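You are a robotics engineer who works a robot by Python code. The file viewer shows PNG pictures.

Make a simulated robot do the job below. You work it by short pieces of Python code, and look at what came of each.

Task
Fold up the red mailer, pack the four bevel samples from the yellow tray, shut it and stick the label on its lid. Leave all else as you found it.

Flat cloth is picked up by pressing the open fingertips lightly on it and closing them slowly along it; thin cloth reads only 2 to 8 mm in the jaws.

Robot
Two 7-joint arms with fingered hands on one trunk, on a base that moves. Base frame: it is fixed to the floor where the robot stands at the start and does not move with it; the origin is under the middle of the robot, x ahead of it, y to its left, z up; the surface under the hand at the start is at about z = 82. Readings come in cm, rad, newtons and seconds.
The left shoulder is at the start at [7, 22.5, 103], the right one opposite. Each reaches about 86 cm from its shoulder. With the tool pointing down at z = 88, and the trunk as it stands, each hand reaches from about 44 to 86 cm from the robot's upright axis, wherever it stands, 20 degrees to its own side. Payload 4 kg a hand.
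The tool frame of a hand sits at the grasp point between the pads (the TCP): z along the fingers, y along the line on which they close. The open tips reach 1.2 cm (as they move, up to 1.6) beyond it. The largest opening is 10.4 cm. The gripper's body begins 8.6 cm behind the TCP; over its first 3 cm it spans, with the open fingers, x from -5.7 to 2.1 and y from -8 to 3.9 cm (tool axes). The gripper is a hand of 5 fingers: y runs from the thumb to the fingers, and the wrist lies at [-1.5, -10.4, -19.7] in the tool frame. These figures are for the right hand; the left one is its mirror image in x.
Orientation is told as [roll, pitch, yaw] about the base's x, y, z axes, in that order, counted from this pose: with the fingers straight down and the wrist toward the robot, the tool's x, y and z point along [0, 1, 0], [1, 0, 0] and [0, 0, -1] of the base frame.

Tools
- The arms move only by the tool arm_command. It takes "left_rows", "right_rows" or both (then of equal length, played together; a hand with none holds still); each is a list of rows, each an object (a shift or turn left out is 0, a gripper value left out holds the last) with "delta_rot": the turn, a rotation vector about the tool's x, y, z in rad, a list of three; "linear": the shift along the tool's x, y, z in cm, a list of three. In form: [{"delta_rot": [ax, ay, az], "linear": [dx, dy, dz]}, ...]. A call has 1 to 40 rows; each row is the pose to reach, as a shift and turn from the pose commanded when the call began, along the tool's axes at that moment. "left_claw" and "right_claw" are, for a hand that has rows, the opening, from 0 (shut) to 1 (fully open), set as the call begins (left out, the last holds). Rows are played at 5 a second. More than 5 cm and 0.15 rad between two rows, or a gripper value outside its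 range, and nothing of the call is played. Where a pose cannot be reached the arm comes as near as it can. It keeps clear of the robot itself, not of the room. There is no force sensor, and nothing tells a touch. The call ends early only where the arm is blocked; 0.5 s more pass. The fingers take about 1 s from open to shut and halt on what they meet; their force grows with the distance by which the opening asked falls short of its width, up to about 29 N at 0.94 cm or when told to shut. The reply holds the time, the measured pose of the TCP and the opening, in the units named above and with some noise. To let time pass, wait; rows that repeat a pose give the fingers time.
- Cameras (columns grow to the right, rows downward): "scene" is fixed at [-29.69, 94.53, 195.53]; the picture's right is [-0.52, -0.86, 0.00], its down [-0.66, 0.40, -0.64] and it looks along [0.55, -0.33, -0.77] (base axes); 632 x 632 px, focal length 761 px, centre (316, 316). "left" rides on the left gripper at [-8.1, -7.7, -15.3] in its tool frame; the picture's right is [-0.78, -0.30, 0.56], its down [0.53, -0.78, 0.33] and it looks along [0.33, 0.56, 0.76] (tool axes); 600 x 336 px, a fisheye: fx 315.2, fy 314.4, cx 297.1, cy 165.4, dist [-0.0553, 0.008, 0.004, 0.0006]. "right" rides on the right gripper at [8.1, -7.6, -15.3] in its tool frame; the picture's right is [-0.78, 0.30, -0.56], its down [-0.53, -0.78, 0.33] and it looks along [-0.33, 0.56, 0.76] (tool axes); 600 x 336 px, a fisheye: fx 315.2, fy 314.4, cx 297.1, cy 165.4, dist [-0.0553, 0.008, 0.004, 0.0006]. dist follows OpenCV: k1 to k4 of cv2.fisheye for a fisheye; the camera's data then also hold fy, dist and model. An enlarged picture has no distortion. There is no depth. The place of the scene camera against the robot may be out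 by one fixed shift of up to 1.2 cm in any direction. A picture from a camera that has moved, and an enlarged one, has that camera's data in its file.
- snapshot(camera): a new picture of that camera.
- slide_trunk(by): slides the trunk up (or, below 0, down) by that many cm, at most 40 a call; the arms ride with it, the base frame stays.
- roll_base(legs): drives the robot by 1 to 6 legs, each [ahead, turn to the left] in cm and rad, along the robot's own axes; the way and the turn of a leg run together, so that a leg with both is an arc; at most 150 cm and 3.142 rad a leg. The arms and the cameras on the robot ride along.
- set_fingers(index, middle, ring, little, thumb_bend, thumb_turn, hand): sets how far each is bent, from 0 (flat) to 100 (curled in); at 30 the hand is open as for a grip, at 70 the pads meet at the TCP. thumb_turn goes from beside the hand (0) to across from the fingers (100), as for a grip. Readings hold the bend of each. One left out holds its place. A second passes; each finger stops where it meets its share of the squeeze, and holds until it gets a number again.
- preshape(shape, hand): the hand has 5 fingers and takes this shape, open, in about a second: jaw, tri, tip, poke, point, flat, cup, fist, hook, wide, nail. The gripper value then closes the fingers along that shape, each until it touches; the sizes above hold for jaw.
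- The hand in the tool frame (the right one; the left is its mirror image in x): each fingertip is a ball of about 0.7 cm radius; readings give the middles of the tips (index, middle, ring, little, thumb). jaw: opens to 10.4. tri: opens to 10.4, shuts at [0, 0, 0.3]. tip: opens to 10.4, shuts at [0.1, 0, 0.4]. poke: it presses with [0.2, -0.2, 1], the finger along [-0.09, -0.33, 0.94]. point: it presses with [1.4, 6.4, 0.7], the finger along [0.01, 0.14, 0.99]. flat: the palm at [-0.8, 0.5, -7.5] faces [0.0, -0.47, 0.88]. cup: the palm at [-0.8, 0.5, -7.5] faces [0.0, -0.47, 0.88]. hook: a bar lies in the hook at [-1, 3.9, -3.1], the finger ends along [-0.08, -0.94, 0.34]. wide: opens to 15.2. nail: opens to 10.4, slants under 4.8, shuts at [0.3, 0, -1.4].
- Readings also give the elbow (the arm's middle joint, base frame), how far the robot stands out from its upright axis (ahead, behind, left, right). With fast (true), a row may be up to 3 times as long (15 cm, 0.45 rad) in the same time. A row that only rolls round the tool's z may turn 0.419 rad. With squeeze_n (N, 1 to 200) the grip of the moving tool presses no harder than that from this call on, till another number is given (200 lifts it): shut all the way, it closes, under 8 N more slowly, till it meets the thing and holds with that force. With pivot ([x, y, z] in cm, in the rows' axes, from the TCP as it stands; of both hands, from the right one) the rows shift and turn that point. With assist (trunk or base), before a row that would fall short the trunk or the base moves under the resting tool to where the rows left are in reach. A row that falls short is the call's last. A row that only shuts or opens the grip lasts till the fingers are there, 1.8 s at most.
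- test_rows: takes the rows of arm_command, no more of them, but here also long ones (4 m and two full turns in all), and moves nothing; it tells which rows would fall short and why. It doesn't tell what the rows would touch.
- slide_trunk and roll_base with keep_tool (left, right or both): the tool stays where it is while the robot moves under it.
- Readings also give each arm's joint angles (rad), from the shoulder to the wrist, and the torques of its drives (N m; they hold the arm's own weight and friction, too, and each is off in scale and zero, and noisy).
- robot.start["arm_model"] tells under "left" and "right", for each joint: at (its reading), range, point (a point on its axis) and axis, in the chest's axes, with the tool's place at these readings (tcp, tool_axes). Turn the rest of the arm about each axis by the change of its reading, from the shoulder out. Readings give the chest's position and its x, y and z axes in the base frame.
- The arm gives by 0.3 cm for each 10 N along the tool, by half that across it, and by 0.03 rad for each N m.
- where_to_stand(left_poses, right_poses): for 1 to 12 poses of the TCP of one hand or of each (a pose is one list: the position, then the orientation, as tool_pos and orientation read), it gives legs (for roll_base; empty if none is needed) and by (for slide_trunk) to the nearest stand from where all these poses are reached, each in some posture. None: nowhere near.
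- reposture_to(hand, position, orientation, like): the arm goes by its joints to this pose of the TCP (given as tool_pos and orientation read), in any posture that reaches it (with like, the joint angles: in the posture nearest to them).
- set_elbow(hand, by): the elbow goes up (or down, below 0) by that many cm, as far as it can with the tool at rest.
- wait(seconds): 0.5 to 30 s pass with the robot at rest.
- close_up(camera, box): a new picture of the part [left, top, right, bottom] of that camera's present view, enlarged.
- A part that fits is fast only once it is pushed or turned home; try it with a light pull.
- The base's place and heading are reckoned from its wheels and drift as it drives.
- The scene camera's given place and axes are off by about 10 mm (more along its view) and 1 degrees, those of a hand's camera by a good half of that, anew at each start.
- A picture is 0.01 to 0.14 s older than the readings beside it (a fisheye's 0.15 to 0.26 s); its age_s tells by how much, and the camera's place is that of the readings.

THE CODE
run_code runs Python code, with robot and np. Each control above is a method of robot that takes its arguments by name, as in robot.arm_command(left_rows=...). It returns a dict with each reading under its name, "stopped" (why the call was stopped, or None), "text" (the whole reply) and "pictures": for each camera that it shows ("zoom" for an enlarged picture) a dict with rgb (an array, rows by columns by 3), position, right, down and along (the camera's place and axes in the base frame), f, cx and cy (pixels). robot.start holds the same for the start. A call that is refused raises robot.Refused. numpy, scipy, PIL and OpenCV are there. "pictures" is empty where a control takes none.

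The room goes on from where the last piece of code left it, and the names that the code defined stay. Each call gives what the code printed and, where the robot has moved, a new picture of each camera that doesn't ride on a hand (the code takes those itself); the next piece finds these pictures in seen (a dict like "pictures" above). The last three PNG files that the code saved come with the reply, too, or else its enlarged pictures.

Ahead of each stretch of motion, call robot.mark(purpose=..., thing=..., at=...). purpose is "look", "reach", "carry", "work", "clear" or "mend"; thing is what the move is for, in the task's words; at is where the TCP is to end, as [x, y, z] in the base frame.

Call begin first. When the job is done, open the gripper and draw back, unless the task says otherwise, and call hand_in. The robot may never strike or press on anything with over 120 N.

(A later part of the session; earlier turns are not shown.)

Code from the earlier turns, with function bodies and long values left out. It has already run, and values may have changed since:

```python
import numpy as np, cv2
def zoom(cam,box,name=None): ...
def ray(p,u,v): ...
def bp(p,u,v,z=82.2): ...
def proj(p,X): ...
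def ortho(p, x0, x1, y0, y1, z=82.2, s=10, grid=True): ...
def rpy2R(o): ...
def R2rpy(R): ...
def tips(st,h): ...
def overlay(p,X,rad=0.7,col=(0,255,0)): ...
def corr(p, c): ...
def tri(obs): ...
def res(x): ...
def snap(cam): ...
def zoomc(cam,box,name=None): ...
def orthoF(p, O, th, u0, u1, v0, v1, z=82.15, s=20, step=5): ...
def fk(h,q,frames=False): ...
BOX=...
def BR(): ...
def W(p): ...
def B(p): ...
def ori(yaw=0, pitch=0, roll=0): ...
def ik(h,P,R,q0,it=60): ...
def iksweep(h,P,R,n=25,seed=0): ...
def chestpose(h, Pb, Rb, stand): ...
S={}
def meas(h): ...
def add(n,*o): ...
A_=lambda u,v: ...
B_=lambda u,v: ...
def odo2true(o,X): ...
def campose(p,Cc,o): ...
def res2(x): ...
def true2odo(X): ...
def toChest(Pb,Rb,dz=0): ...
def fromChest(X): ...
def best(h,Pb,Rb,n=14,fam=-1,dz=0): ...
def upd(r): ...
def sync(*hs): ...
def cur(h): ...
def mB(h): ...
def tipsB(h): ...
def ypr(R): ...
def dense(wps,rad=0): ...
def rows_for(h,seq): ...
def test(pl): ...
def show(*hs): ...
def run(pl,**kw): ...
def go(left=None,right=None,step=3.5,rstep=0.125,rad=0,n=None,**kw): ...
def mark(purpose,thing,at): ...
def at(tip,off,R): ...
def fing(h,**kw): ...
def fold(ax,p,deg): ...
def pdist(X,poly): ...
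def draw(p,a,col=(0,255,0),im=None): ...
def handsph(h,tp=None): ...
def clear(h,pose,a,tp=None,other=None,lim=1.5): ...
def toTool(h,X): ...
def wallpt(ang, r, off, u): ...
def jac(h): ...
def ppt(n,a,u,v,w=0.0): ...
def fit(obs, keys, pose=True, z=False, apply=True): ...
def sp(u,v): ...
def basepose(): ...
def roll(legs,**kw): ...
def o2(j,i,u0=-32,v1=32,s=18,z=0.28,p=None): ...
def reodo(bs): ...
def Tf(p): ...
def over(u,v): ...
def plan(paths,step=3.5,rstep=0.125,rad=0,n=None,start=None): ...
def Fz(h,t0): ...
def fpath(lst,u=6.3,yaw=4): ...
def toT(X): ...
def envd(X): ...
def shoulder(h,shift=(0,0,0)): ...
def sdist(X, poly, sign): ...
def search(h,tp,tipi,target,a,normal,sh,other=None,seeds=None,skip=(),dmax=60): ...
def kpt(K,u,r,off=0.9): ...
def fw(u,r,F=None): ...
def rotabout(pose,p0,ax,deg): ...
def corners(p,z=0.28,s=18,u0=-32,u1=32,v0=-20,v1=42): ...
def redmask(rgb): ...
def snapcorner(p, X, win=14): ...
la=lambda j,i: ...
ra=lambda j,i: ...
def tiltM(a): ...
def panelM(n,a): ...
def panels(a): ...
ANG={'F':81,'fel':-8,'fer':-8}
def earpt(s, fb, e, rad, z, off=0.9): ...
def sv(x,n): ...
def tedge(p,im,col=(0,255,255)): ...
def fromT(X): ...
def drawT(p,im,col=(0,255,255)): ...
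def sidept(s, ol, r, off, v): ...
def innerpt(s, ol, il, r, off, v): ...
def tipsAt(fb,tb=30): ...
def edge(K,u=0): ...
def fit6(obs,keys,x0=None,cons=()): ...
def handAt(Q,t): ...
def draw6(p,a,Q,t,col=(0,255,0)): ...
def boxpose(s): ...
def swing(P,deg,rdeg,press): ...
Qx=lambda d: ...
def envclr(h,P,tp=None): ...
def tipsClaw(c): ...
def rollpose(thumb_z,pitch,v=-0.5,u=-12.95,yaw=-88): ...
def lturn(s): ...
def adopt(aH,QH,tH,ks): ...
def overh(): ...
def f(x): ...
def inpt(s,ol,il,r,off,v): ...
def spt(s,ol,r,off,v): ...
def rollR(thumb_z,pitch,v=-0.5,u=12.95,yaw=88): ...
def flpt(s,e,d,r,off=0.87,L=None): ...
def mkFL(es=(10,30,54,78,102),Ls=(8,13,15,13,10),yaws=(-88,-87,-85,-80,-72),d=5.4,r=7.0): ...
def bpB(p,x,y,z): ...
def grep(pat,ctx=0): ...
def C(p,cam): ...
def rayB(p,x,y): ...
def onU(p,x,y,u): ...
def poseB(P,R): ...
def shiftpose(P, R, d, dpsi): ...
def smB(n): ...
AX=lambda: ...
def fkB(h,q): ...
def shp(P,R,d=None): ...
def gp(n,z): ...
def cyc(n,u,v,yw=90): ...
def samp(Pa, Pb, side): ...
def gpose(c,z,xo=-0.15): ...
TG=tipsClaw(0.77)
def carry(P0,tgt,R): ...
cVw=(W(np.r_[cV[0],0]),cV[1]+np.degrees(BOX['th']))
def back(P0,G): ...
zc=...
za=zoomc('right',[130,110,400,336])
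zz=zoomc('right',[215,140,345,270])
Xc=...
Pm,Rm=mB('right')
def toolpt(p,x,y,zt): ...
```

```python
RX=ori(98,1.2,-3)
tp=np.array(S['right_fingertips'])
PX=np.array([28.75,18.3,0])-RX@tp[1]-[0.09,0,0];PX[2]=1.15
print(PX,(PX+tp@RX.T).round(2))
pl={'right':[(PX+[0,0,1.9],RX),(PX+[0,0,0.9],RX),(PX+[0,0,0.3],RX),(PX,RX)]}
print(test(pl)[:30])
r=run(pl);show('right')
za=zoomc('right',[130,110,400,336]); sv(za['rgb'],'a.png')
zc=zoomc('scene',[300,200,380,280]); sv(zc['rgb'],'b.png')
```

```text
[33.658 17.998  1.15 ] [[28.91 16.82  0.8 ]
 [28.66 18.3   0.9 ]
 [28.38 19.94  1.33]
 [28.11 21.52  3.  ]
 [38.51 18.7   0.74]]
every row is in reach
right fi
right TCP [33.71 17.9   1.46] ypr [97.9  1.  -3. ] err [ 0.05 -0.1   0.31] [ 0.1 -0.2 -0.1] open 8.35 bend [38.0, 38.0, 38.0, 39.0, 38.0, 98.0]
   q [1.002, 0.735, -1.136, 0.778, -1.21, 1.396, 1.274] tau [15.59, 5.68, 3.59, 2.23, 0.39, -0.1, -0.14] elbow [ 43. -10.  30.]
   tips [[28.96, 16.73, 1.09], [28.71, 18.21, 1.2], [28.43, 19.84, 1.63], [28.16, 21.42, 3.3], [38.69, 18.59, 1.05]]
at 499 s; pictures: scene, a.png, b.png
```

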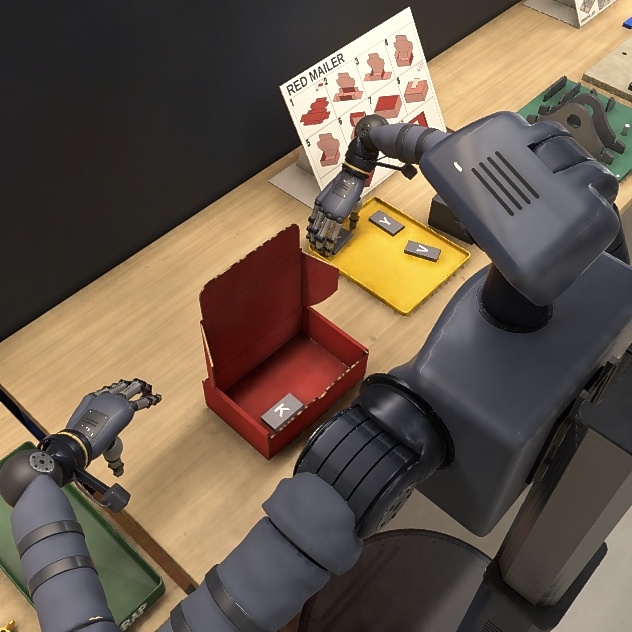

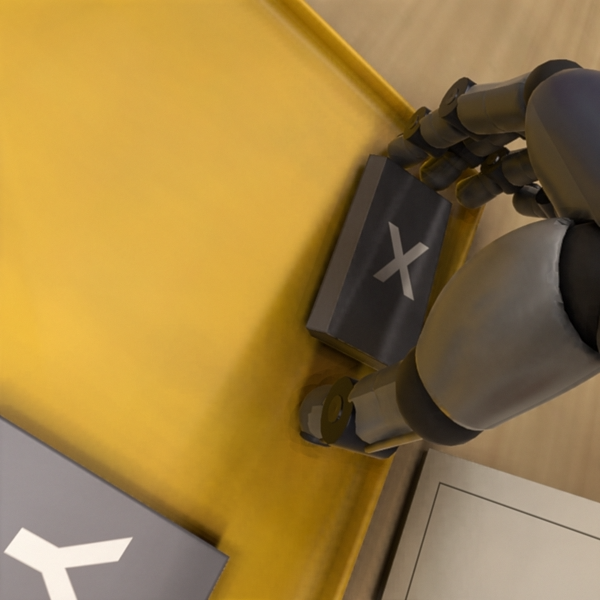

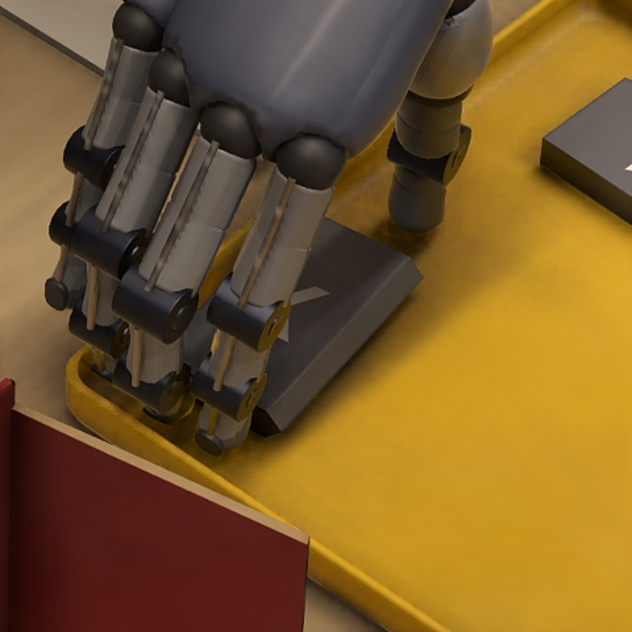

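```python
RX2=ori(98,1.2,-1.5);PX2=PX+[0,0.1,-0.17]
r=run({'right':[(PX2,RX2)]*2},right_claw=0.55);show('right')
mark('carry','bevel sample X into the red mailer',np.array([-4.3,1.0,1.4]))
r=run({'right':[(PX2+[0,0,0.9],RX2),(PX2+[0,-0.1,2.2],RX2),(PX2+[0,-0.8,3.6],RX2)]}); show('right')
za=zoomc('right',[130,110,400,336]); sv(za['rgb'],'a.png')
zc=zoomc('scene',[300,200,380,280]); sv(zc['rgb'],'b.png')
```

```text
right TCP [33.92 18.04  1.47] ypr [97.8  0.6 -1.7] err [ 0.26 -0.05  0.49] [ 0.3 -0.6 -0.2] open 6.4 bend [46.0, 45.0, 48.0, 49.0, 46.0, 100.0]
   q [1.019, 0.716, -1.147, 0.742, -1.22, 1.419, 1.278] tau [14.5, 0.88, 3.15, 1.62, 0.88, 0.18, -0.11] elbow [42. -9. 30.]
   tips [[30.07, 16.96, 1.09], [29.85, 18.57, 1.15], [29.98, 20.28, 1.48], [29.66, 21.72, 2.85], [37.88, 18.59, 1.23]]
right TCP [33.81 17.18  4.71] ypr [97.9  1.2 -1.5] err [ 0.15 -0.12  0.13] [ 0.   0.  -0.1] open 6.29 bend [46.0, 45.0, 50.0, 51.0, 47.0, 100.0]
   q [1.026, 0.805, -1.136, 0.908, -1.204, 1.429, 1.375] tau [17.03, 4.35, 6.8, 2.05, 1.13, 0.27, -0.09] elbow [ 45. -11.  31.]
   tips [[29.95, 16.09, 4.38], [29.73, 17.69, 4.43], [30.12, 19.46, 4.72], [29.84, 20.86, 6.13], [37.76, 17.74, 4.43]]
at 501 s; pictures: scene, a.png, b.png
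```

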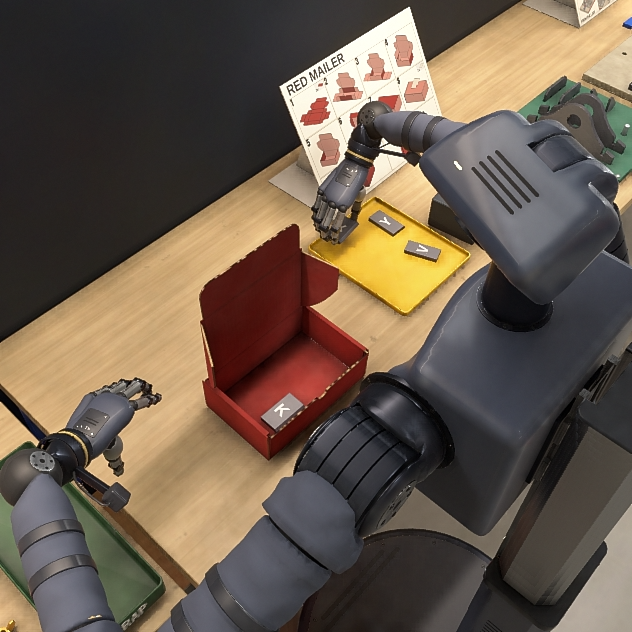

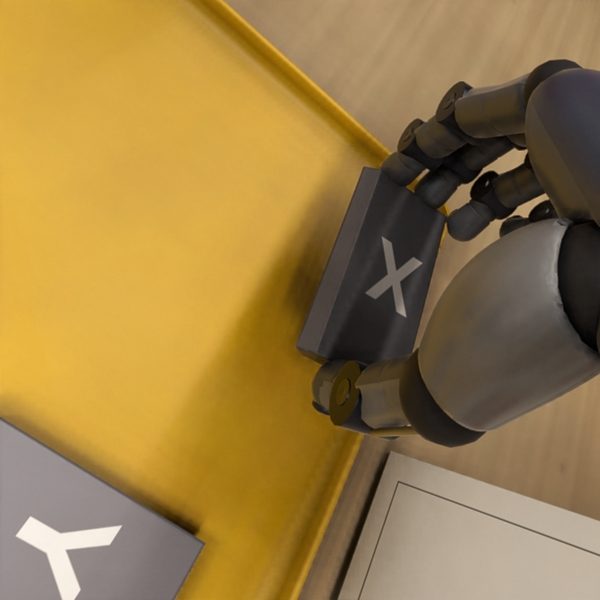

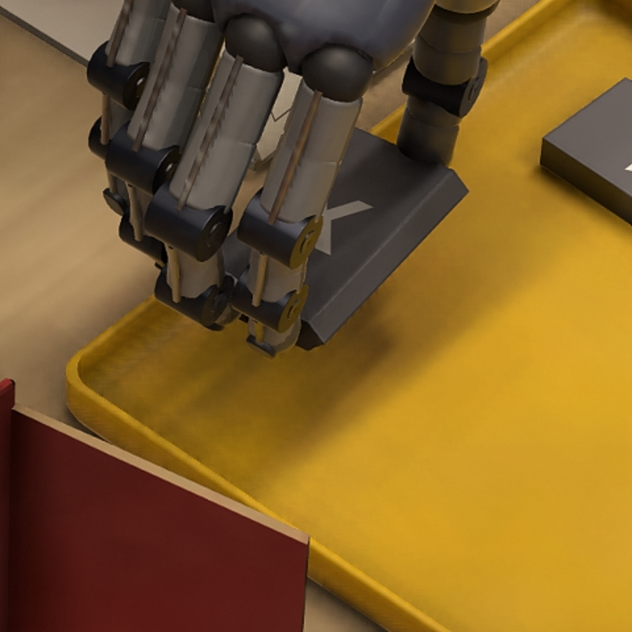

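```python
PXb=np.array([-4.3,1.0,1.1]);RXb=ori(87.5,1.2,-3.5)
plC=plan({'right':carry(cur('right'),PXb+[0,0,0.3],RXb)},step=3.4,rad=3)
plC['right']+= [(PXb+[0,0,0.5],RXb)]
for P in plC['right']:
    c_=clear('right',P,ANG,tp=TG,lim=1.2)
    if c_: print(P[0].round(1),c_)
t_=test(plC);print(t_[:200])
if t_.startswith('every'):
    r=run(plC);show('right')
    za=zoomc('right',[130,110,400,336]); sv(za['rgb'],'a.png')
    z2=zoomc('scene',[180,240,400,470]); sv(draw(z2,ANG),'b.png')
```

```text
[-4.3  0.1  5.6] [('il', 'indexT', 1.1)]
[-4.3  1.   3.4] [('L', 'palm', 1.2), ('il', 'index', 1.0)]
[-4.3  1.   2.3] [('base', 'thumbT', 1.0), ('il', 'index', 1.0)]
[-4.3  1.   1.6] [('base', 'thumbT', 0.3), ('il', 'index', 1.0), ('table', 'thumbT', 0.5)]
every row is in reach
right fingertips at the last pose, as now bent (base frame): [[37.0, 66.7, 83.5], [38.7, 67.2, 83.6], [40.4, 66.9, 84.0], [41.7, 67.4, 85.4], [39.5, 59.2, 83.5]]
right TCP [-4.28  1.14  1.94] ypr [87.6  1.5 -3.6] err [0.02 0.14 0.34] [0.1 0.3 0.1] open 6.29 bend [46.0, 45.0, 51.0, 51.0, 47.0, 100.0]
   q [0.827, 0.487, -1.36, 1.819, -2.105, 0.906, 2.826] tau [14.38, 0.33, 7.32, 4.37, 0.17, -0.9, 0.06] elbow [ 36. -10.  23.]
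   tips [[-8.27, 0.76, 1.61], [-8.2, 2.38, 1.72], [-7.5, 4.03, 2.07], [-7.53, 5.41, 3.52], [-0.29, 0.99, 1.64]]
at 506 s; pictures: scene, a.png, b.png
```

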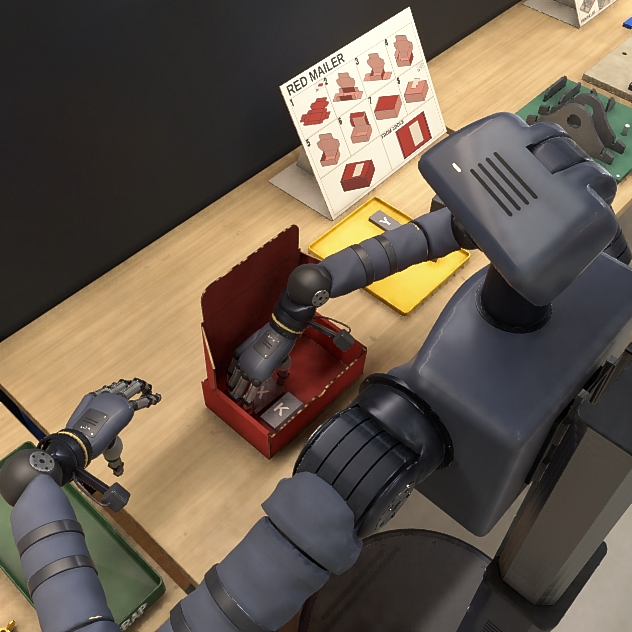

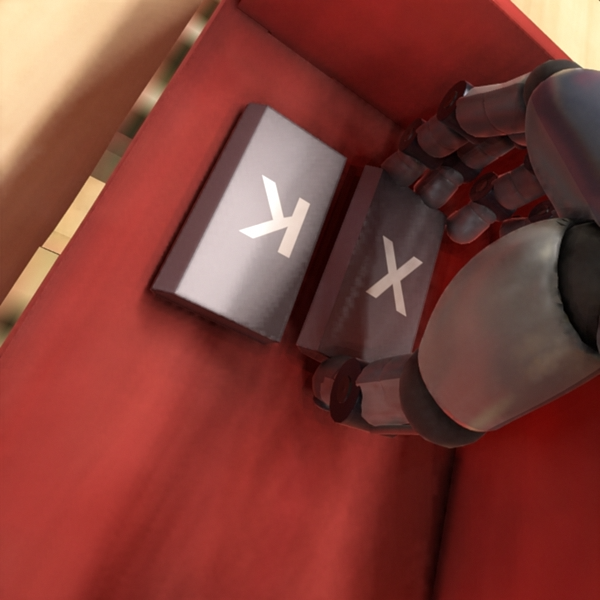

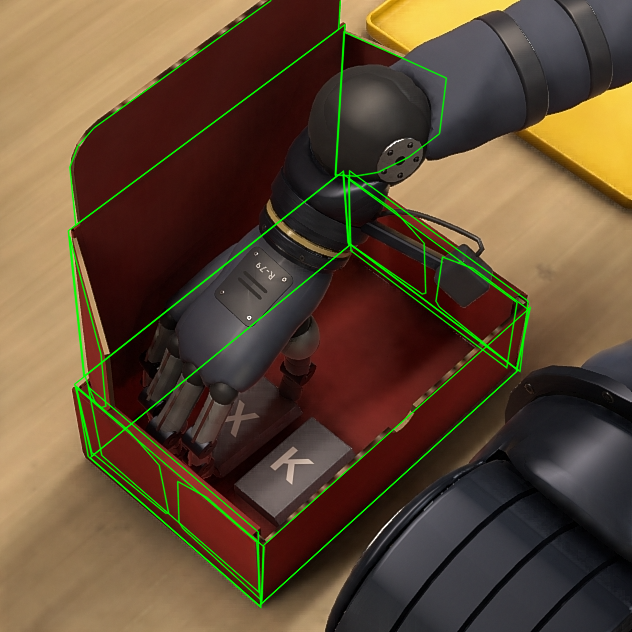

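```python
PXb=np.array([-4.3,0.9,1.1])
r=run({'right':[(PXb,RXb)]})
mark('clear','bevel sample X',PXb+[0,0,9])
r=run({'right':[(PXb,RXb)]},right_claw=0.8);show('right')
cV=(B(cVw[0])[:2],cVw[1]-np.degrees(BOX['th']));print(cV,smB('V'))
GV=gpose((cV[0],21.5),5.0,xo=-0.3);GV=(GV[0],ori(21.5,1.2,0))
P0=cur('right')
wB=[(P0[0]+[0,-0.3,2.5],P0[1]),(np.array([-4,-3.3,10.8]),ori(89,1,-2)),(np.array([12,-6,11.]),ori(88,1,0)),(np.array([24,-5.5,10.8]),ori(72,1,0)),(np.array([40,1.5,8.5]),ori(30,1,0)),GV]
plB=plan({'right':wB},step=4.2,rstep=0.14,rad=3)
for P in plB['right']:
    c_=clear('right',P,ANG,tp=tipsClaw(0.8),lim=1.2);e_=envclr('right',P,tipsClaw(0.8))
    if c_ or e_[1]<4: print(P[0].round(1),c_,e_)
print(len(plB['right']),test(plB)[:200])
print(envclr('right',(GV[0]-[0,0,3.6],GV[1]),tipsClaw(0.8)))
```

```text
right TCP [-4.32  1.01  1.38] ypr [87.6  1.5 -3.6] err [-0.02  0.11  0.28] [0.1 0.3 0.1] open 8.23 bend [38.0, 38.0, 38.0, 38.0, 38.0, 98.0]
   q [0.819, 0.485, -1.361, 1.81, -2.11, 0.899, 2.819] tau [12.47, -0.19, 6.42, 3.93, 0.2, -0.78, -0.02] elbow [ 36. -10.  23.]
   tips [[-9.25, 0.58, 1.08], [-9.12, 2.33, 1.18], [-9.18, 3.95, 1.59], [-9.05, 5.41, 3.23], [0.9, 0.8, 1.02]]
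(array([43.616,  3.713]), np.float64(21.033324329549966)) (array([43.928,  3.686]), np.float64(21.540303588924257))
[-4.3  0.7  2.5] [('base', 'thumbT', 1.2), ('il', 'index', 1.0)] ('thumbT', 1.4)
[-4.2 -0.3  5.3] [('il', 'index', 1.1)] ('thumbT', 4.2)
[42.5  3.   5.9] [] ('thumbT', 2.3)
[43.3  3.6  5. ] [] ('thumbT', 1.4)
18 every row is in reach
right fingertips at the last pose, as now bent (base frame): [[57.8, 21.5, 87.0], [58.9, 20.1, 87.0], [59.8, 18.9, 87.3], [60.9, 17.6, 88.9], [50.2, 14.8, 87.0]]
('thumbT', -2.2)
at 508 s; pictures: scene
```

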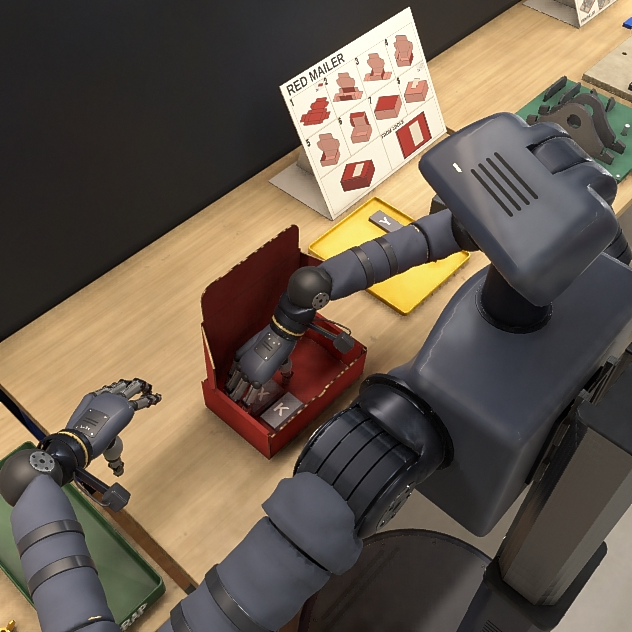

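```python
mark('reach','bevel sample V in the yellow tray',GV[0]-[0,0,3.6])
plB['right']+=[(GV[0]-[0,0,0.4],GV[1])]
r=run(plB);show('right')
za=zoomc('right',[130,110,400,336]); sv(za['rgb'],'a.png')
z2=zoomc('scene',[180,240,400,470]); sv(draw(z2,ANG),'b.png')
```

```text
right TCP [43.43  3.69  4.86] ypr [21.5  1.3 -0.1] err [0.1  0.09 0.26] [ 0.2 -0.1 -0. ] open 8.18 bend [38.0, 38.0, 38.0, 38.0, 39.0, 99.0]
   q [-0.215, 0.642, 0.442, 1.864, -2.112, 1.271, 2.618] tau [4.25, 9.77, 4.76, 4.12, 0.35, -0.69, -0.06] elbow [ 43. -36.  17.]
   tips [[41.03, 8.02, 4.58], [42.68, 8.6, 4.57], [44.16, 9.33, 4.89], [45.64, 9.84, 6.43], [45.24, -0.96, 4.47]]
at 513 s; pictures: scene, a.png, b.png
```

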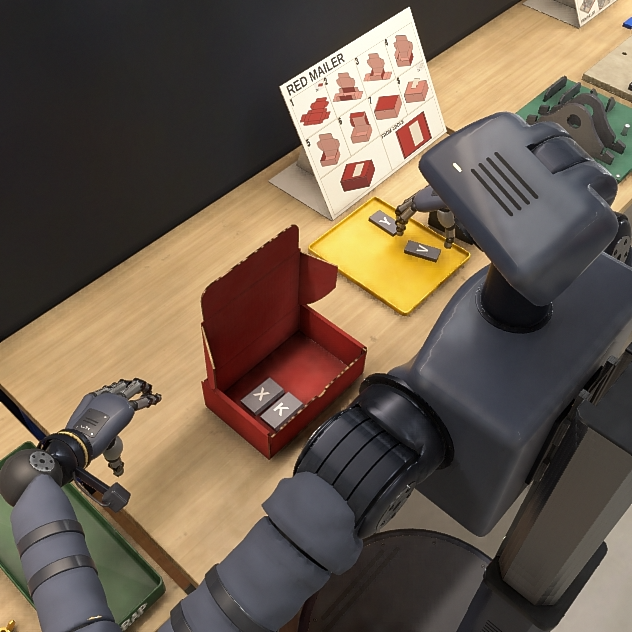

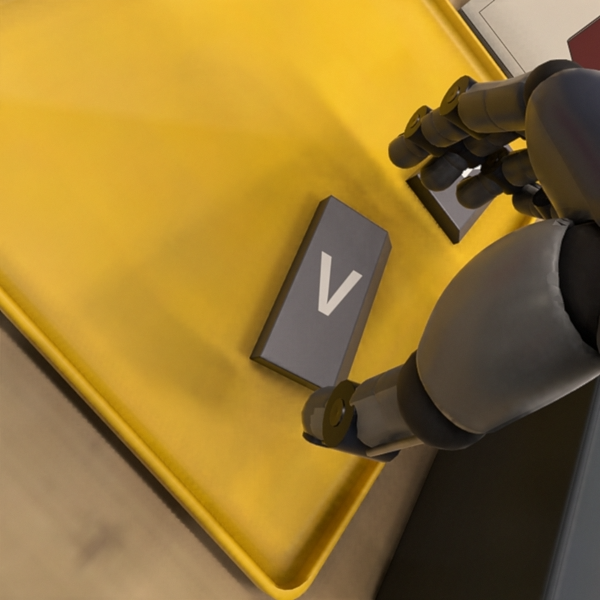

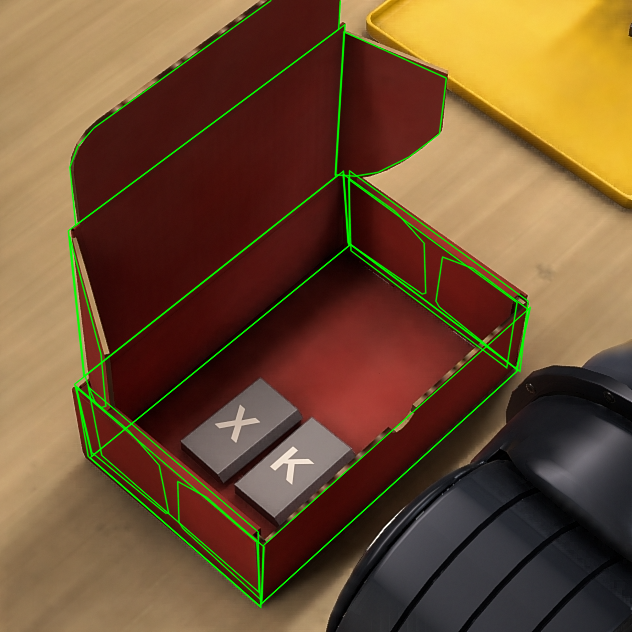

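```python
Pm,Rm=mB('right')
Vc=np.array([bpB(za,x,y,1.3) for x,y in[(333,196),(260,357),(387,233)]]);print(Vc.round(2),np.linalg.norm(Vc[0]-Vc[1]),((Vc-Pm)@Rm).round(2))
al=(Vc[0]-Vc[1]);al/=np.linalg.norm(al);yw=np.degrees(np.arctan2(-al[0],al[1]));print(yw)
RV=ori(yw,1.2,0)
PV=(Vc[0]+Vc[1])/2-RV@np.array([1.8,0.1,0])-[0.1,0.05,0];PV[2]=1.02
print(PV)
Yn=np.array([bpB(za,x,y,1.3) for x,y in[(413,176),(462,232)]]);print(Yn.round(2),(PV+np.array(S['right_fingertips'])@RV.T).round(2))
```

```text
[[40.64  6.32  1.3 ]
 [43.08 -0.2   1.3 ]
 [43.42  7.31  1.3 ]] 6.95591031647225 [[ 1.64  3.38  3.64]
 [ 1.76 -3.57  3.48]
 [-1.31  3.29  3.64]]
20.483245272781048
[43.481  3.544  1.02 ]
[[42.49 10.53  1.3 ]
 [46.12 10.81  1.3 ]] [[41.16  7.91  0.73]
 [42.82  8.47  0.72]
 [44.3   9.17  1.03]
 [45.8   9.66  2.57]
 [45.21 -1.14  0.64]]
at 513 s; pictures: none, as the robot has not moved
```

```python
def grab(P,R,name,to):
    run({'right':[(P+[0,0,2.0],R),(P+[0,0,0.8],R),(P+[0,0,0.2],R),(P,R)]});show('right')
    if mB('right')[0][2]>1.65: print('not down');return
    run({'right':[(P,R)]*2},right_claw=0.55);show('right')
    if not 6.0<S['right_opening']<7.2: print('odd grip');return
    mark('carry',name+' into the red mailer',to)
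    run({'right':[(P+[0,0,0.9],R),(P+[-0.1,-0.1,2.2],R),(P+[-0.7,-0.5,3.6],R)]}); show('right')
grab(PV,RV,'bevel sample V',np.array([4.8,-3.5,1.4]))
za=zoomc('right',[130,110,400,336]); sv(za['rgb'],'a.png')
zc=zoomc('scene',[370,195,470,295]); sv(zc['rgb'],'b.png')
z4=zoomc('scene',[195,325,375,465]); sv(z4['rgb'],'c.png')
```

```text
right TCP [43.53  3.46  1.3 ] ypr [20.6  1.1 -0.1] err [ 0.05 -0.08  0.28] [-0.1 -0.1  0.1] open 8.18 bend [38.0, 38.0, 38.0, 38.0, 39.0, 99.0]
   q [-0.218, 0.6, 0.41, 1.792, -2.145, 1.199, 2.566] tau [3.94, 9.25, 3.54, 4.27, 0.19, -0.29, 0.03] elbow [ 42. -36.  16.]
   tips [[41.2, 7.83, 1.0], [42.86, 8.39, 0.99], [44.34, 9.09, 1.31], [45.83, 9.59, 2.85], [45.42, -1.27, 0.9]]
right TCP [43.61  3.5   1.59] ypr [20.6  0.8 -0.2] err [ 0.13 -0.04  0.57] [-0.3 -0.4  0.1] open 6.41 bend [45.0, 45.0, 47.0, 47.0, 46.0, 100.0]
   q [-0.218, 0.604, 0.41, 1.796, -2.147, 1.208, 2.573] tau [4.38, 8.56, 2.82, 3.77, 0.33, -0.78, -0.02] elbow [ 42. -36.  16.]
   tips [[41.69, 6.88, 1.26], [43.27, 7.59, 1.27], [44.81, 7.88, 1.56], [46.19, 8.67, 2.86], [45.0, -0.26, 1.24]]
right TCP [42.86  2.96  4.75] ypr [20.5  1.4 -0.1] err [ 0.08 -0.08  0.13] [0.2 0.  0. ] open 6.28 bend [45.0, 45.0, 49.0, 50.0, 47.0, 100.0]
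   q [-0.236, 0.625, 0.452, 1.894, -2.133, 1.269, 2.641] tau [6.19, 10.72, 5.55, 5.26, 0.53, -0.77, 0.02] elbow [ 42. -36.  17.]
   tips [[40.94, 6.34, 4.46], [42.52, 7.05, 4.47], [44.17, 7.08, 4.68], [45.56, 7.73, 5.98], [44.24, -0.8, 4.36]]
at 516 s; pictures: scene, a.png, b.png, c.png
```

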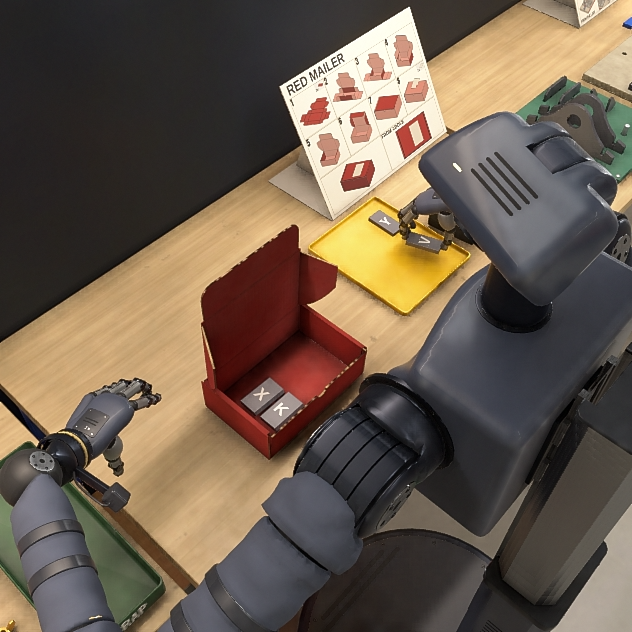

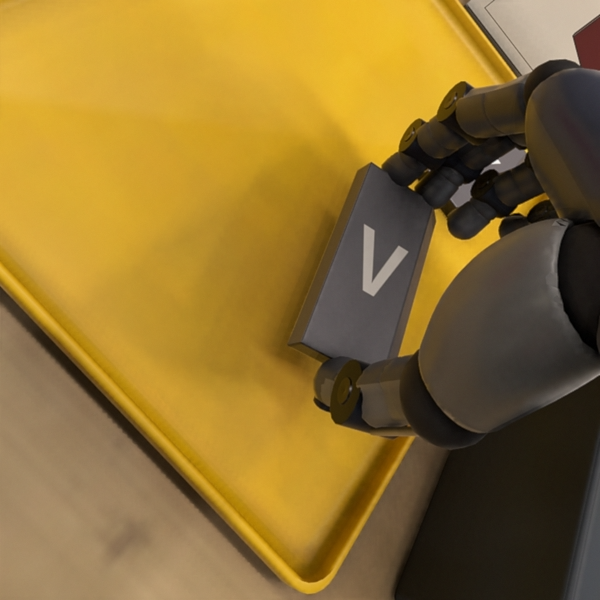

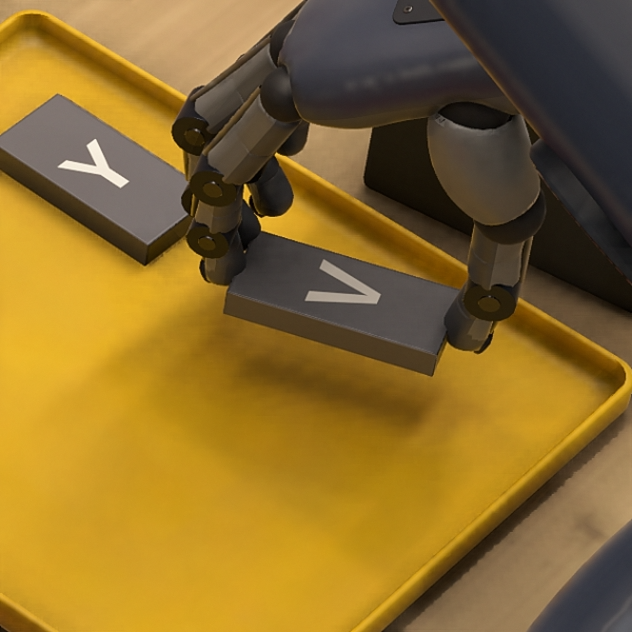

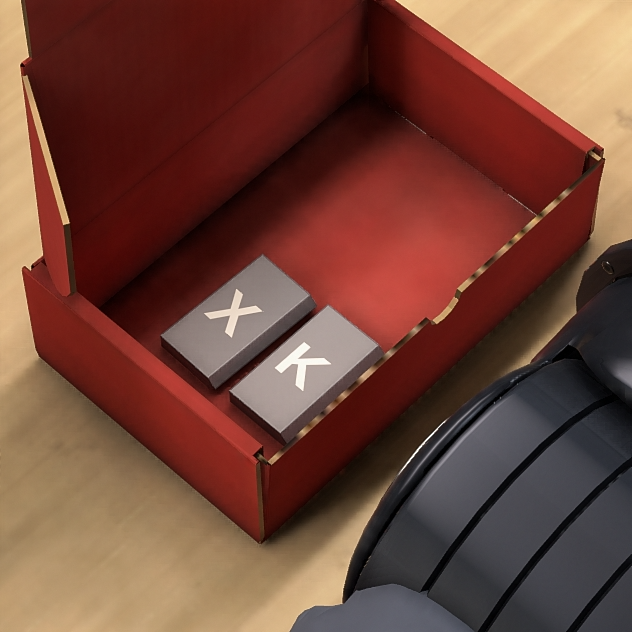

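```python
obs=[(z4,'ol',-12.03,-7.8,-0.14,261,542),(z4,'ol',-19.75,-7.8,-0.14,259,458),(z4,'F',11.85,-15.2,-0.14,606,160),(z4,'F',-11.85,-15.2,-0.14,272,463),(z4,'F',11.85,-7.65,-0.14,591,235),
(z4,'ol',-19.75,7.8,-0.14,23,268),(z4,'ol',-12.03,7.8,-0.14,38,357),(z4,'or',19.75,-7.8,-0.14,601,149),
(z4,'fl',-11.05,29.6,0,26,77),(z4,'fl',-17.6,27.25,0,66,224),(z4,'fl',-17.6,21.85,0,73,293),(z2,'fr',17.6,27.25,0,447,74),(z2,'fr',17.6,21.85,0,442,130),(z2,'fr',11.05,29.6,0,344,29)]
fit(obs,['L','fl','F','fr'])
print('X',[bpB(z4,x,y,1.25)[:2].round(2).tolist() for x,y in[(162,335),(264,254),(311,293),(210,376)]])
print('K',[bpB(z4,x,y,1.25)[:2].round(2).tolist() for x,y in[(230,389),(331,306),(379,345),(281,431)]])
# truer wrist size for the clearance model
_hs=handsph
def handsph(h,tp=None):
    nm,c,r=_hs(h,tp);r=r.copy()
    for i,n in enumerate(nm):
        if n=='wrist': r[i]=3.6
    return nm,c,r
for u,v,yw,rl in[(5.0,-3.3,85,0),(5.0,-3.3,80,0),(5.0,1.1,72,-3),(5.0,1.2,66,-4),(5.0,1.0,75,-8),(4.6,1.6,60,-5),(4.8,1.0,80,-12)]:
    P=(np.array([u,v,1.4]),ori(yw,1,rl));print(u,v,yw,rl,(P[0]+P[1]@[-1.5,-10.4,-19.7]).round(1),[c for c in clear('right',P,ANG,tp=TG,lim=1.5) if c[0] not in('base','table','fer','ker','or')])
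```

```text
shift [0.202 0.268 0.   ] turn 0.72 {'L': 8.8, 'fl': 62.9, 'F': 86.0, 'fr': 57.0} res [0.13 0.1  0.11 0.08 0.27 0.13 0.19 0.18 0.07 0.13 0.13 0.03 0.25 0.12]
X [[-7.71, 3.58], [-0.77, 3.3], [-0.86, -0.1], [-7.77, 0.14]]
K [[-7.63, -1.11], [-0.74, -1.38], [-0.8, -4.72], [-7.64, -4.6]]
5.0 -3.3 85 0 [15.8 -2.7 20.9] [('fr', 'wrist', 0.7), ('ir', 'thumb', 0.3)]
5.0 -3.3 80 0 [15.8 -3.7 20.9] [('fr', 'wrist', 1.4), ('ir', 'thumb', 0.4)]
5.0 1.1 72 -3 [15.4 -1.8 21. ] [('K', 'littleT', 0.5), ('L', 'little', 0.8), ('fr', 'wrist', -0.7), ('ir', 'thumb', 0.6)]
5.0 1.2 66 -4 [14.9 -3.  21. ] [('K', 'littleT', 0.1), ('L', 'little', 0.5), ('fr', 'wrist', 0.4), ('ir', 'thumb', 0.8)]
5.0 1.0 75 -8 [15.1 -3.  20.9] [('K', 'littleT', 1.0), ('fr', 'wrist', 0.4), ('ir', 'thumb', 0.6)]
4.6 1.6 60 -5 [13.8 -4.  21. ] [('K', 'littleT', -0.5), ('L', 'little', 0.0), ('fr', 'palm', 1.2)]
4.8 1.0 80 -12 [14.9 -3.4 20.8] [('fr', 'wrist', 0.8), ('ir', 'thumb', 0.8)]
at 516 s; pictures: none, as the robot has not moved
```

```python
PVb=np.array([5.0,-3.55,1.15]);RVb=ori(80,1.2,0)
P0=cur('right')
wC=[(np.array([38,-0.5,9.]),ori(34,1,0)),(np.array([24,-6.3,11.]),ori(70,1,0)),(np.array([13,-6.3,11.]),ori(80,1,0)),(np.array([4.6,-4.0,10.8]),ori(80,1,0)),(PVb+[-0.2,0,3.5],RVb),(PVb+[0,0,1.2],RVb)]
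plC=plan({'right':wC},step=3.4,rstep=0.13,rad=2.5)
plC['right']+= [(PVb+[0,0,0.5],RVb)]
TG2=tipsClaw(0.62)
for P in plC['right']:
    c_=clear('right',P,ANG,tp=TG2,lim=1.3)
    if c_: print(P[0].round(1),c_)
t_=test(plC);print(len(plC['right']),t_[:100])
```

```text
[ 4.8 -3.7  6. ] [('ir', 'thumbT', 1.3)]
[ 4.9 -3.6  3.5] [('fer', 'thumb', 1.1), ('or', 'thumb', 1.3), ('ir', 'thumb', 0.8)]
[ 5.  -3.6  2.3] [('base', 'thumbT', 1.0), ('fer', 'thumb', 0.9), ('or', 'thumb', 1.1), ('ir', 'thumb', 0.5), ('table', 'thumbT', 1.3)]
[ 5.  -3.6  1.6] [('base', 'thumbT', 0.3), ('fer', 'thumb', 0.8), ('or', 'thumb', 1.1), ('ir', 'thumb', 0.5), ('table', 'thumbT', 0.6)]
18 every row is in reach
right fingertips at the last pose, as now bent (base frame): [[36.1, 56.5, 83.
at 516 s; pictures: scene
```

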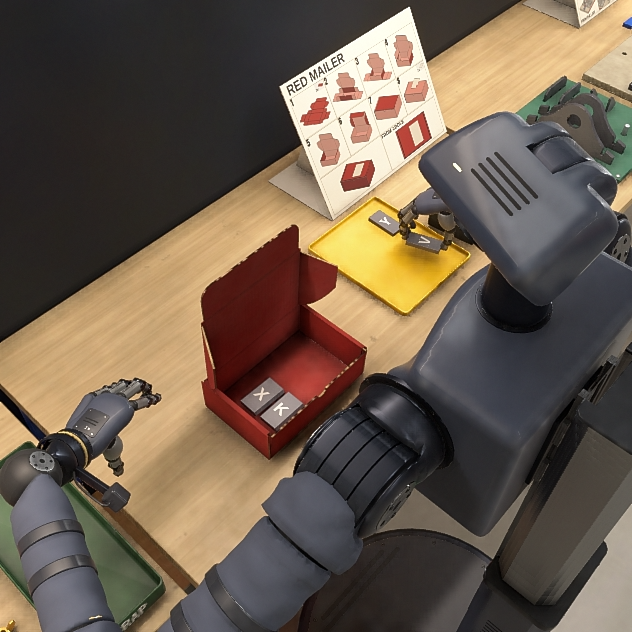

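```python
PVb=np.array([4.75,-3.55,1.15])
wC[-3:]=[(np.array([4.4,-4.0,10.8]),ori(80,1,0)),(PVb+[-0.2,0,3.5],RVb),(PVb+[0,0,1.2],RVb)]
plC=plan({'right':wC},step=3.4,rstep=0.13,rad=2.5)
plC['right']+= [(PVb+[0,0,0.5],RVb)]
r=run(plC);show('right')
za=zoomc('right',[130,60,430,336]); sv(za['rgb'],'a.png')
z4=zoomc('scene',[195,300,385,470]); sv(draw(z4,ANG),'b.png')
```

```text
right TCP [ 4.75 -3.64  1.86] ypr [80.2  1.   0. ] err [ 0.   -0.09  0.21] [-0.  -0.2  0.2] open 6.27 bend [45.0, 45.0, 49.0, 50.0, 47.0, 100.0]
   q [0.117, 0.414, -0.536, 2.059, -2.283, 1.393, 2.475] tau [7.9, 1.71, 2.78, 6.04, 0.55, -0.74, 0.04] elbow [ 34. -27.  13.]
   tips [[0.87, -3.59, 1.55], [1.05, -1.87, 1.55], [1.86, -0.44, 1.77], [1.99, 1.09, 3.06], [8.7, -4.34, 1.5]]
at 520 s; pictures: scene, a.png, b.png
```

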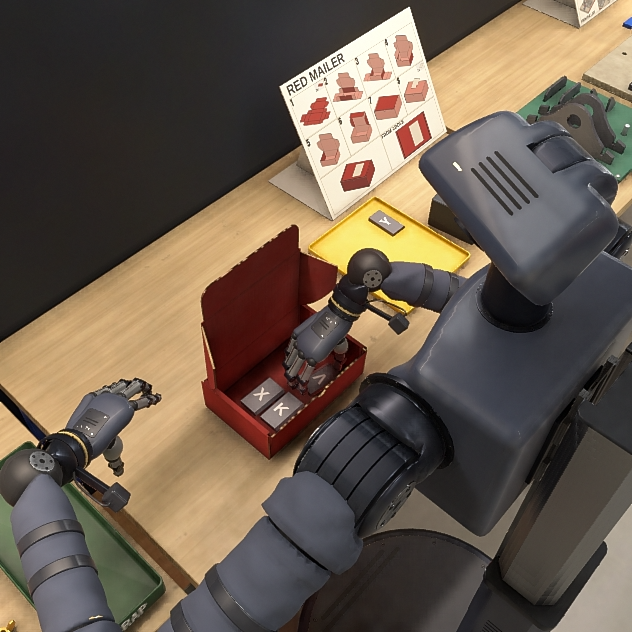

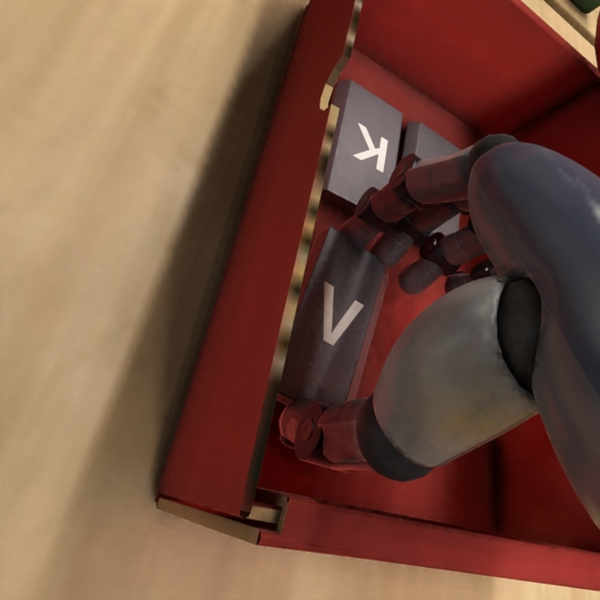

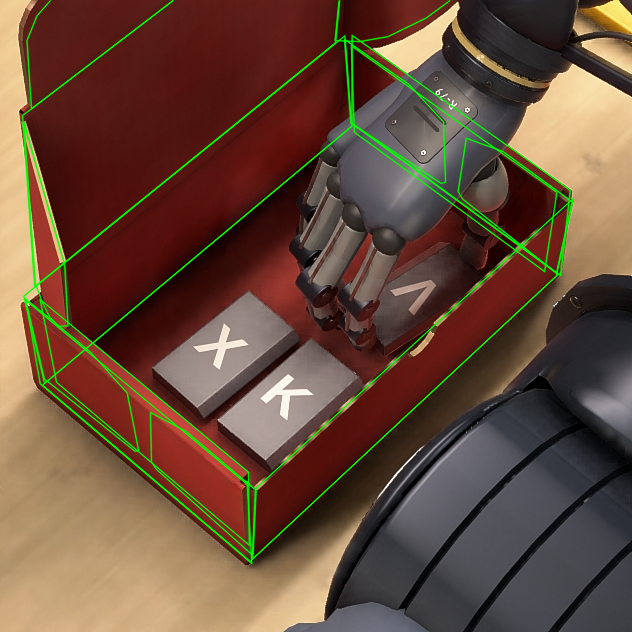

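```python
r=run({'right':[(PVb,RVb)]})
mark('clear','bevel sample V',PVb+[0,0,9])
r=run({'right':[(PVb,RVb)]},right_claw=0.73);show('right')
cY=smB('Y');print(cY)
GY=gpose((cY[0]+[-0.35,-0.25],cY[1]+1),5.0,xo=-0.3);GY=(GY[0],ori(cY[1]+1,1.2,-3))
P0=cur('right')
wB=[(P0[0]+[-0.2,0,3],P0[1]),(np.array([4.4,-4.2,10.8]),ori(80,1,0)),(np.array([13,-6.3,11.]),ori(80,1,0)),(np.array([24,-5.5,10.8]),ori(66,1,0)),(np.array([41,9.5,8.5]),ori(10,1,-2)),GY]
plB=plan({'right':wB},step=4.2,rstep=0.14,rad=2.5)
for P in plB['right']:
    c_=clear('right',P,ANG,tp=tipsClaw(0.73),lim=1.0);e_=envclr('right',P,tipsClaw(0.73))
    if c_ or e_[1]<4: print(P[0].round(1),c_,e_)
plB['right']+=[(GY[0]-[0,0,0.4],GY[1])]
t_=test({'right':plB['right']+[(GY[0]-[0,0,3.9],GY[1])]});print(len(plB['right']),t_[:200])
```

```text
right TCP [ 4.86 -3.6   1.43] ypr [80.2  0.9  0. ] err [ 0.11 -0.05  0.28] [-0.  -0.3  0.2] open 7.82 bend [41.0, 40.0, 41.0, 42.0, 40.0, 99.0]
   q [0.113, 0.412, -0.538, 2.047, -2.288, 1.381, 2.466] tau [5.95, 2.02, 2.96, 4.88, 0.39, -0.47, 0.04] elbow [ 34. -28.  13.]
   tips [[0.32, -3.34, 1.08], [0.65, -1.72, 1.12], [0.87, -0.18, 1.43], [0.94, 1.39, 2.96], [9.49, -4.36, 1.04]]
(array([44.961, 13.465]), np.float64(-1.3979562954637181))
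[ 4.7 -3.6  2.5] [('ir', 'thumb', 0.8)] ('thumbT', 1.5)
[42.  10.6  7.5] [] ('thumbT', 3.8)
[43.6 12.4  5.8] [] ('thumbT', 2.1)
[44.3 13.2  5. ] [] ('thumbT', 1.3)
19 every row is in reach
right fingertips at the last pose, as now bent (base frame): [[68.8, 21.8, 83.0], [69.3, 20.2, 83.1], [69.7, 18.7, 83.5], [70.3, 17.3, 85.1], [60.1, 18.6, 83.0]]
at 522 s; pictures: scene
```

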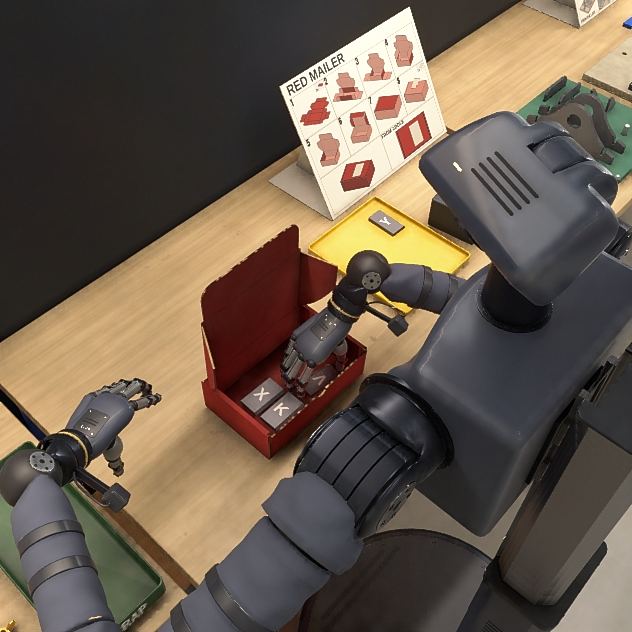

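```python
mark('reach','bevel sample Y in the yellow tray',GY[0]-[0,0,3.6])
r=run(plB);show('right')
za=zoomc('right',[130,110,400,336]); sv(za['rgb'],'a.png')
z4=zoomc('scene',[195,300,385,470]); sv(z4['rgb'],'b.png')
```

```text
right TCP [44.17 13.17  4.94] ypr [-0.3  1.2 -2.7] err [-0.14 -0.05  0.34] [0.  0.3 0.1] open 7.4 bend [41.0, 41.0, 41.0, 41.0, 42.0, 99.0]
   q [0.134, 0.553, 0.232, 1.679, -2.56, 1.251, 2.99] tau [8.94, 8.89, 3.19, 5.72, 0.0, -0.83, 0.04] elbow [ 40. -27.  15.]
   tips [[43.7, 17.69, 4.59], [45.35, 17.63, 4.71], [46.89, 17.66, 5.09], [48.38, 17.84, 6.69], [44.17, 8.6, 4.57]]
at 526 s; pictures: scene, a.png, b.png
```

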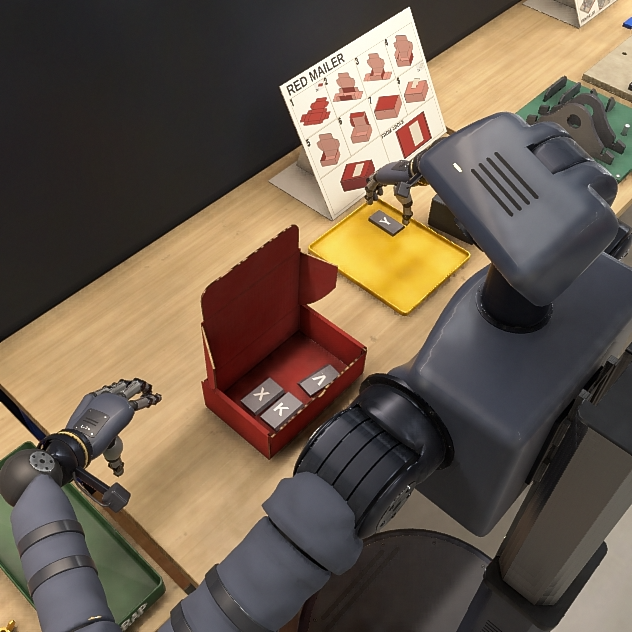

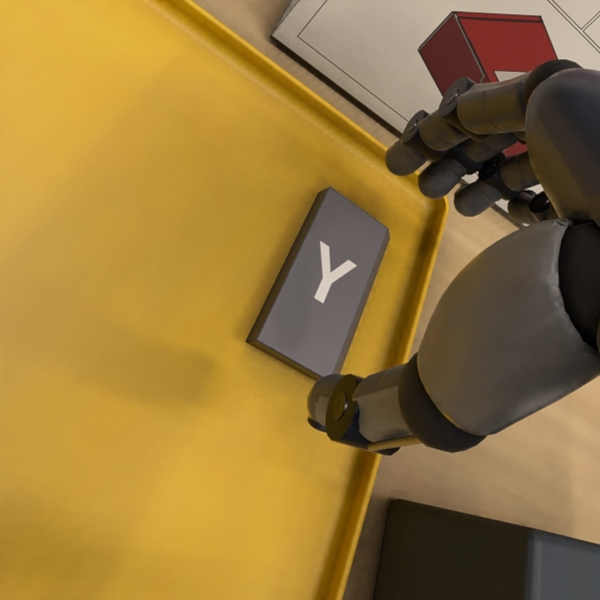

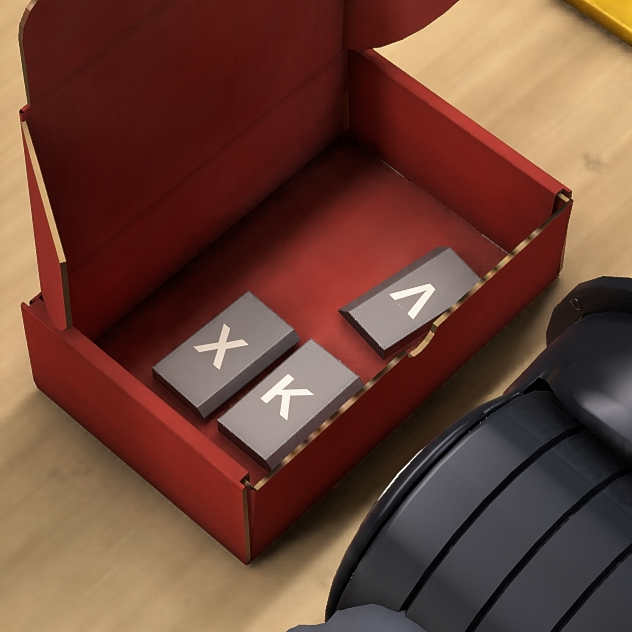

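```python
Pm,Rm=mB('right')
Yc=np.array([bpB(za,x,y,1.3) for x,y in[(330,187),(256,339),(388,227)]]);print(Yc.round(2),np.linalg.norm(Yc[0]-Yc[1]),((Yc-Pm)@Rm).round(2))
al=(Yc[0]-Yc[1]);al/=np.linalg.norm(al);yw=np.degrees(np.arctan2(-al[0],al[1]));print(yw)
RY=ori(yw+1.5,1.2,-2)
PY=(Yc[0]+Yc[1])/2-RY@np.array([1.8,0.1,0])+[0.1,0.05,0];PY[2]=1.05
print(PY,(PY+np.array(S['right_fingertips'])@RY.T).round(2))
print(test({'right':[(PY+[0,0,2.0],RY),(PY,RY),(PY+[-0.7,-0.5,3.6],RY)]})[:100])
print('V',[bpB(z4,x,y,z)[:2].round(2).tolist() for x,y,z in[(339,311,0.35),(439,247,0.35),(350,309,1.25),(449,248,1.25),(385,347,1.25)]])
```

```text
[[42.63 16.63  1.3 ]
 [42.36  9.92  1.3 ]
 [45.86 16.6   1.3 ]] 6.711139744320599 [[ 1.73  3.38  3.63]
 [ 1.97 -3.33  3.48]
 [-1.49  3.36  3.79]]
-2.3287496056955455
[44.39  13.202  1.05 ] [[43.96 17.73  0.71]
 [45.6  17.65  0.8 ]
 [47.15 17.67  1.17]
 [48.66 17.84  2.75]
 [44.35  8.64  0.68]]
every row is in reach
right fingertips at the last pose, as now bent (base frame): [[68.1, 22.2, 86.
V [[1.96, -0.68], [8.8, -1.79], [2.01, -1.44], [8.62, -2.65], [1.5, -4.45]]
at 526 s; pictures: scene
```

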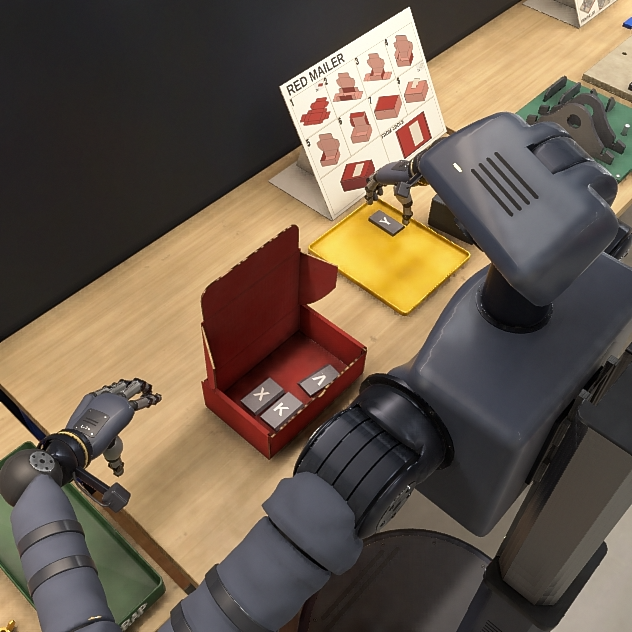

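```python
grab(PY,RY,'bevel sample Y',np.array([5.0,1.0,1.4]))
za=zoomc('right',[130,110,400,336]); sv(za['rgb'],'a.png')
zc=zoomc('scene',[340,170,440,270]); sv(zc['rgb'],'b.png')
```

```text
right TCP [44.41 13.08  1.35] ypr [-0.8  1.1 -1.9] err [ 0.02 -0.12  0.3 ] [-0.1  0.1  0. ] open 7.4 bend [41.0, 41.0, 41.0, 41.0, 42.0, 99.0]
   q [0.12, 0.52, 0.227, 1.599, -2.569, 1.164, 2.953] tau [8.29, 8.07, 2.89, 3.87, -0.15, -0.53, -0.09] elbow [ 39. -27.  15.]
   tips [[43.97, 17.61, 1.0], [45.62, 17.53, 1.1], [47.17, 17.56, 1.46], [48.68, 17.72, 3.04], [44.36, 8.52, 0.99]]
right TCP [44.48 13.16  1.59] ypr [-0.8  0.9 -2.1] err [ 0.09 -0.05  0.54] [-0.3 -0.1  0.1] open 6.02 bend [46.0, 45.0, 51.0, 51.0, 49.0, 100.0]
   q [0.122, 0.522, 0.225, 1.599, -2.571, 1.171, 2.955] tau [7.38, 7.75, 2.98, 4.76, 0.03, -0.9, -0.02] elbow [ 39. -27.  15.]
   tips [[43.91, 17.06, 1.18], [45.63, 17.1, 1.32], [47.19, 16.4, 1.76], [48.62, 16.54, 3.02], [44.43, 9.03, 1.24]]
right TCP [43.63 12.57  4.98] ypr [-0.9  1.2 -1.9] err [-0.06 -0.13  0.33] [ 0.   0.1 -0.1] open 6.24 bend [46.0, 45.0, 51.0, 51.0, 47.0, 100.0]
   q [0.134, 0.487, 0.286, 1.705, -2.599, 1.292, 2.953] tau [10.96, 9.7, 3.55, 6.1, 0.23, -0.92, 0.07] elbow [ 38. -27.  14.]
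   tips [[43.07, 16.48, 4.59], [44.8, 16.51, 4.73], [46.35, 15.8, 5.16], [47.78, 15.93, 6.42], [43.58, 8.51, 4.59]]
at 529 s; pictures: scene, a.png, b.png
```

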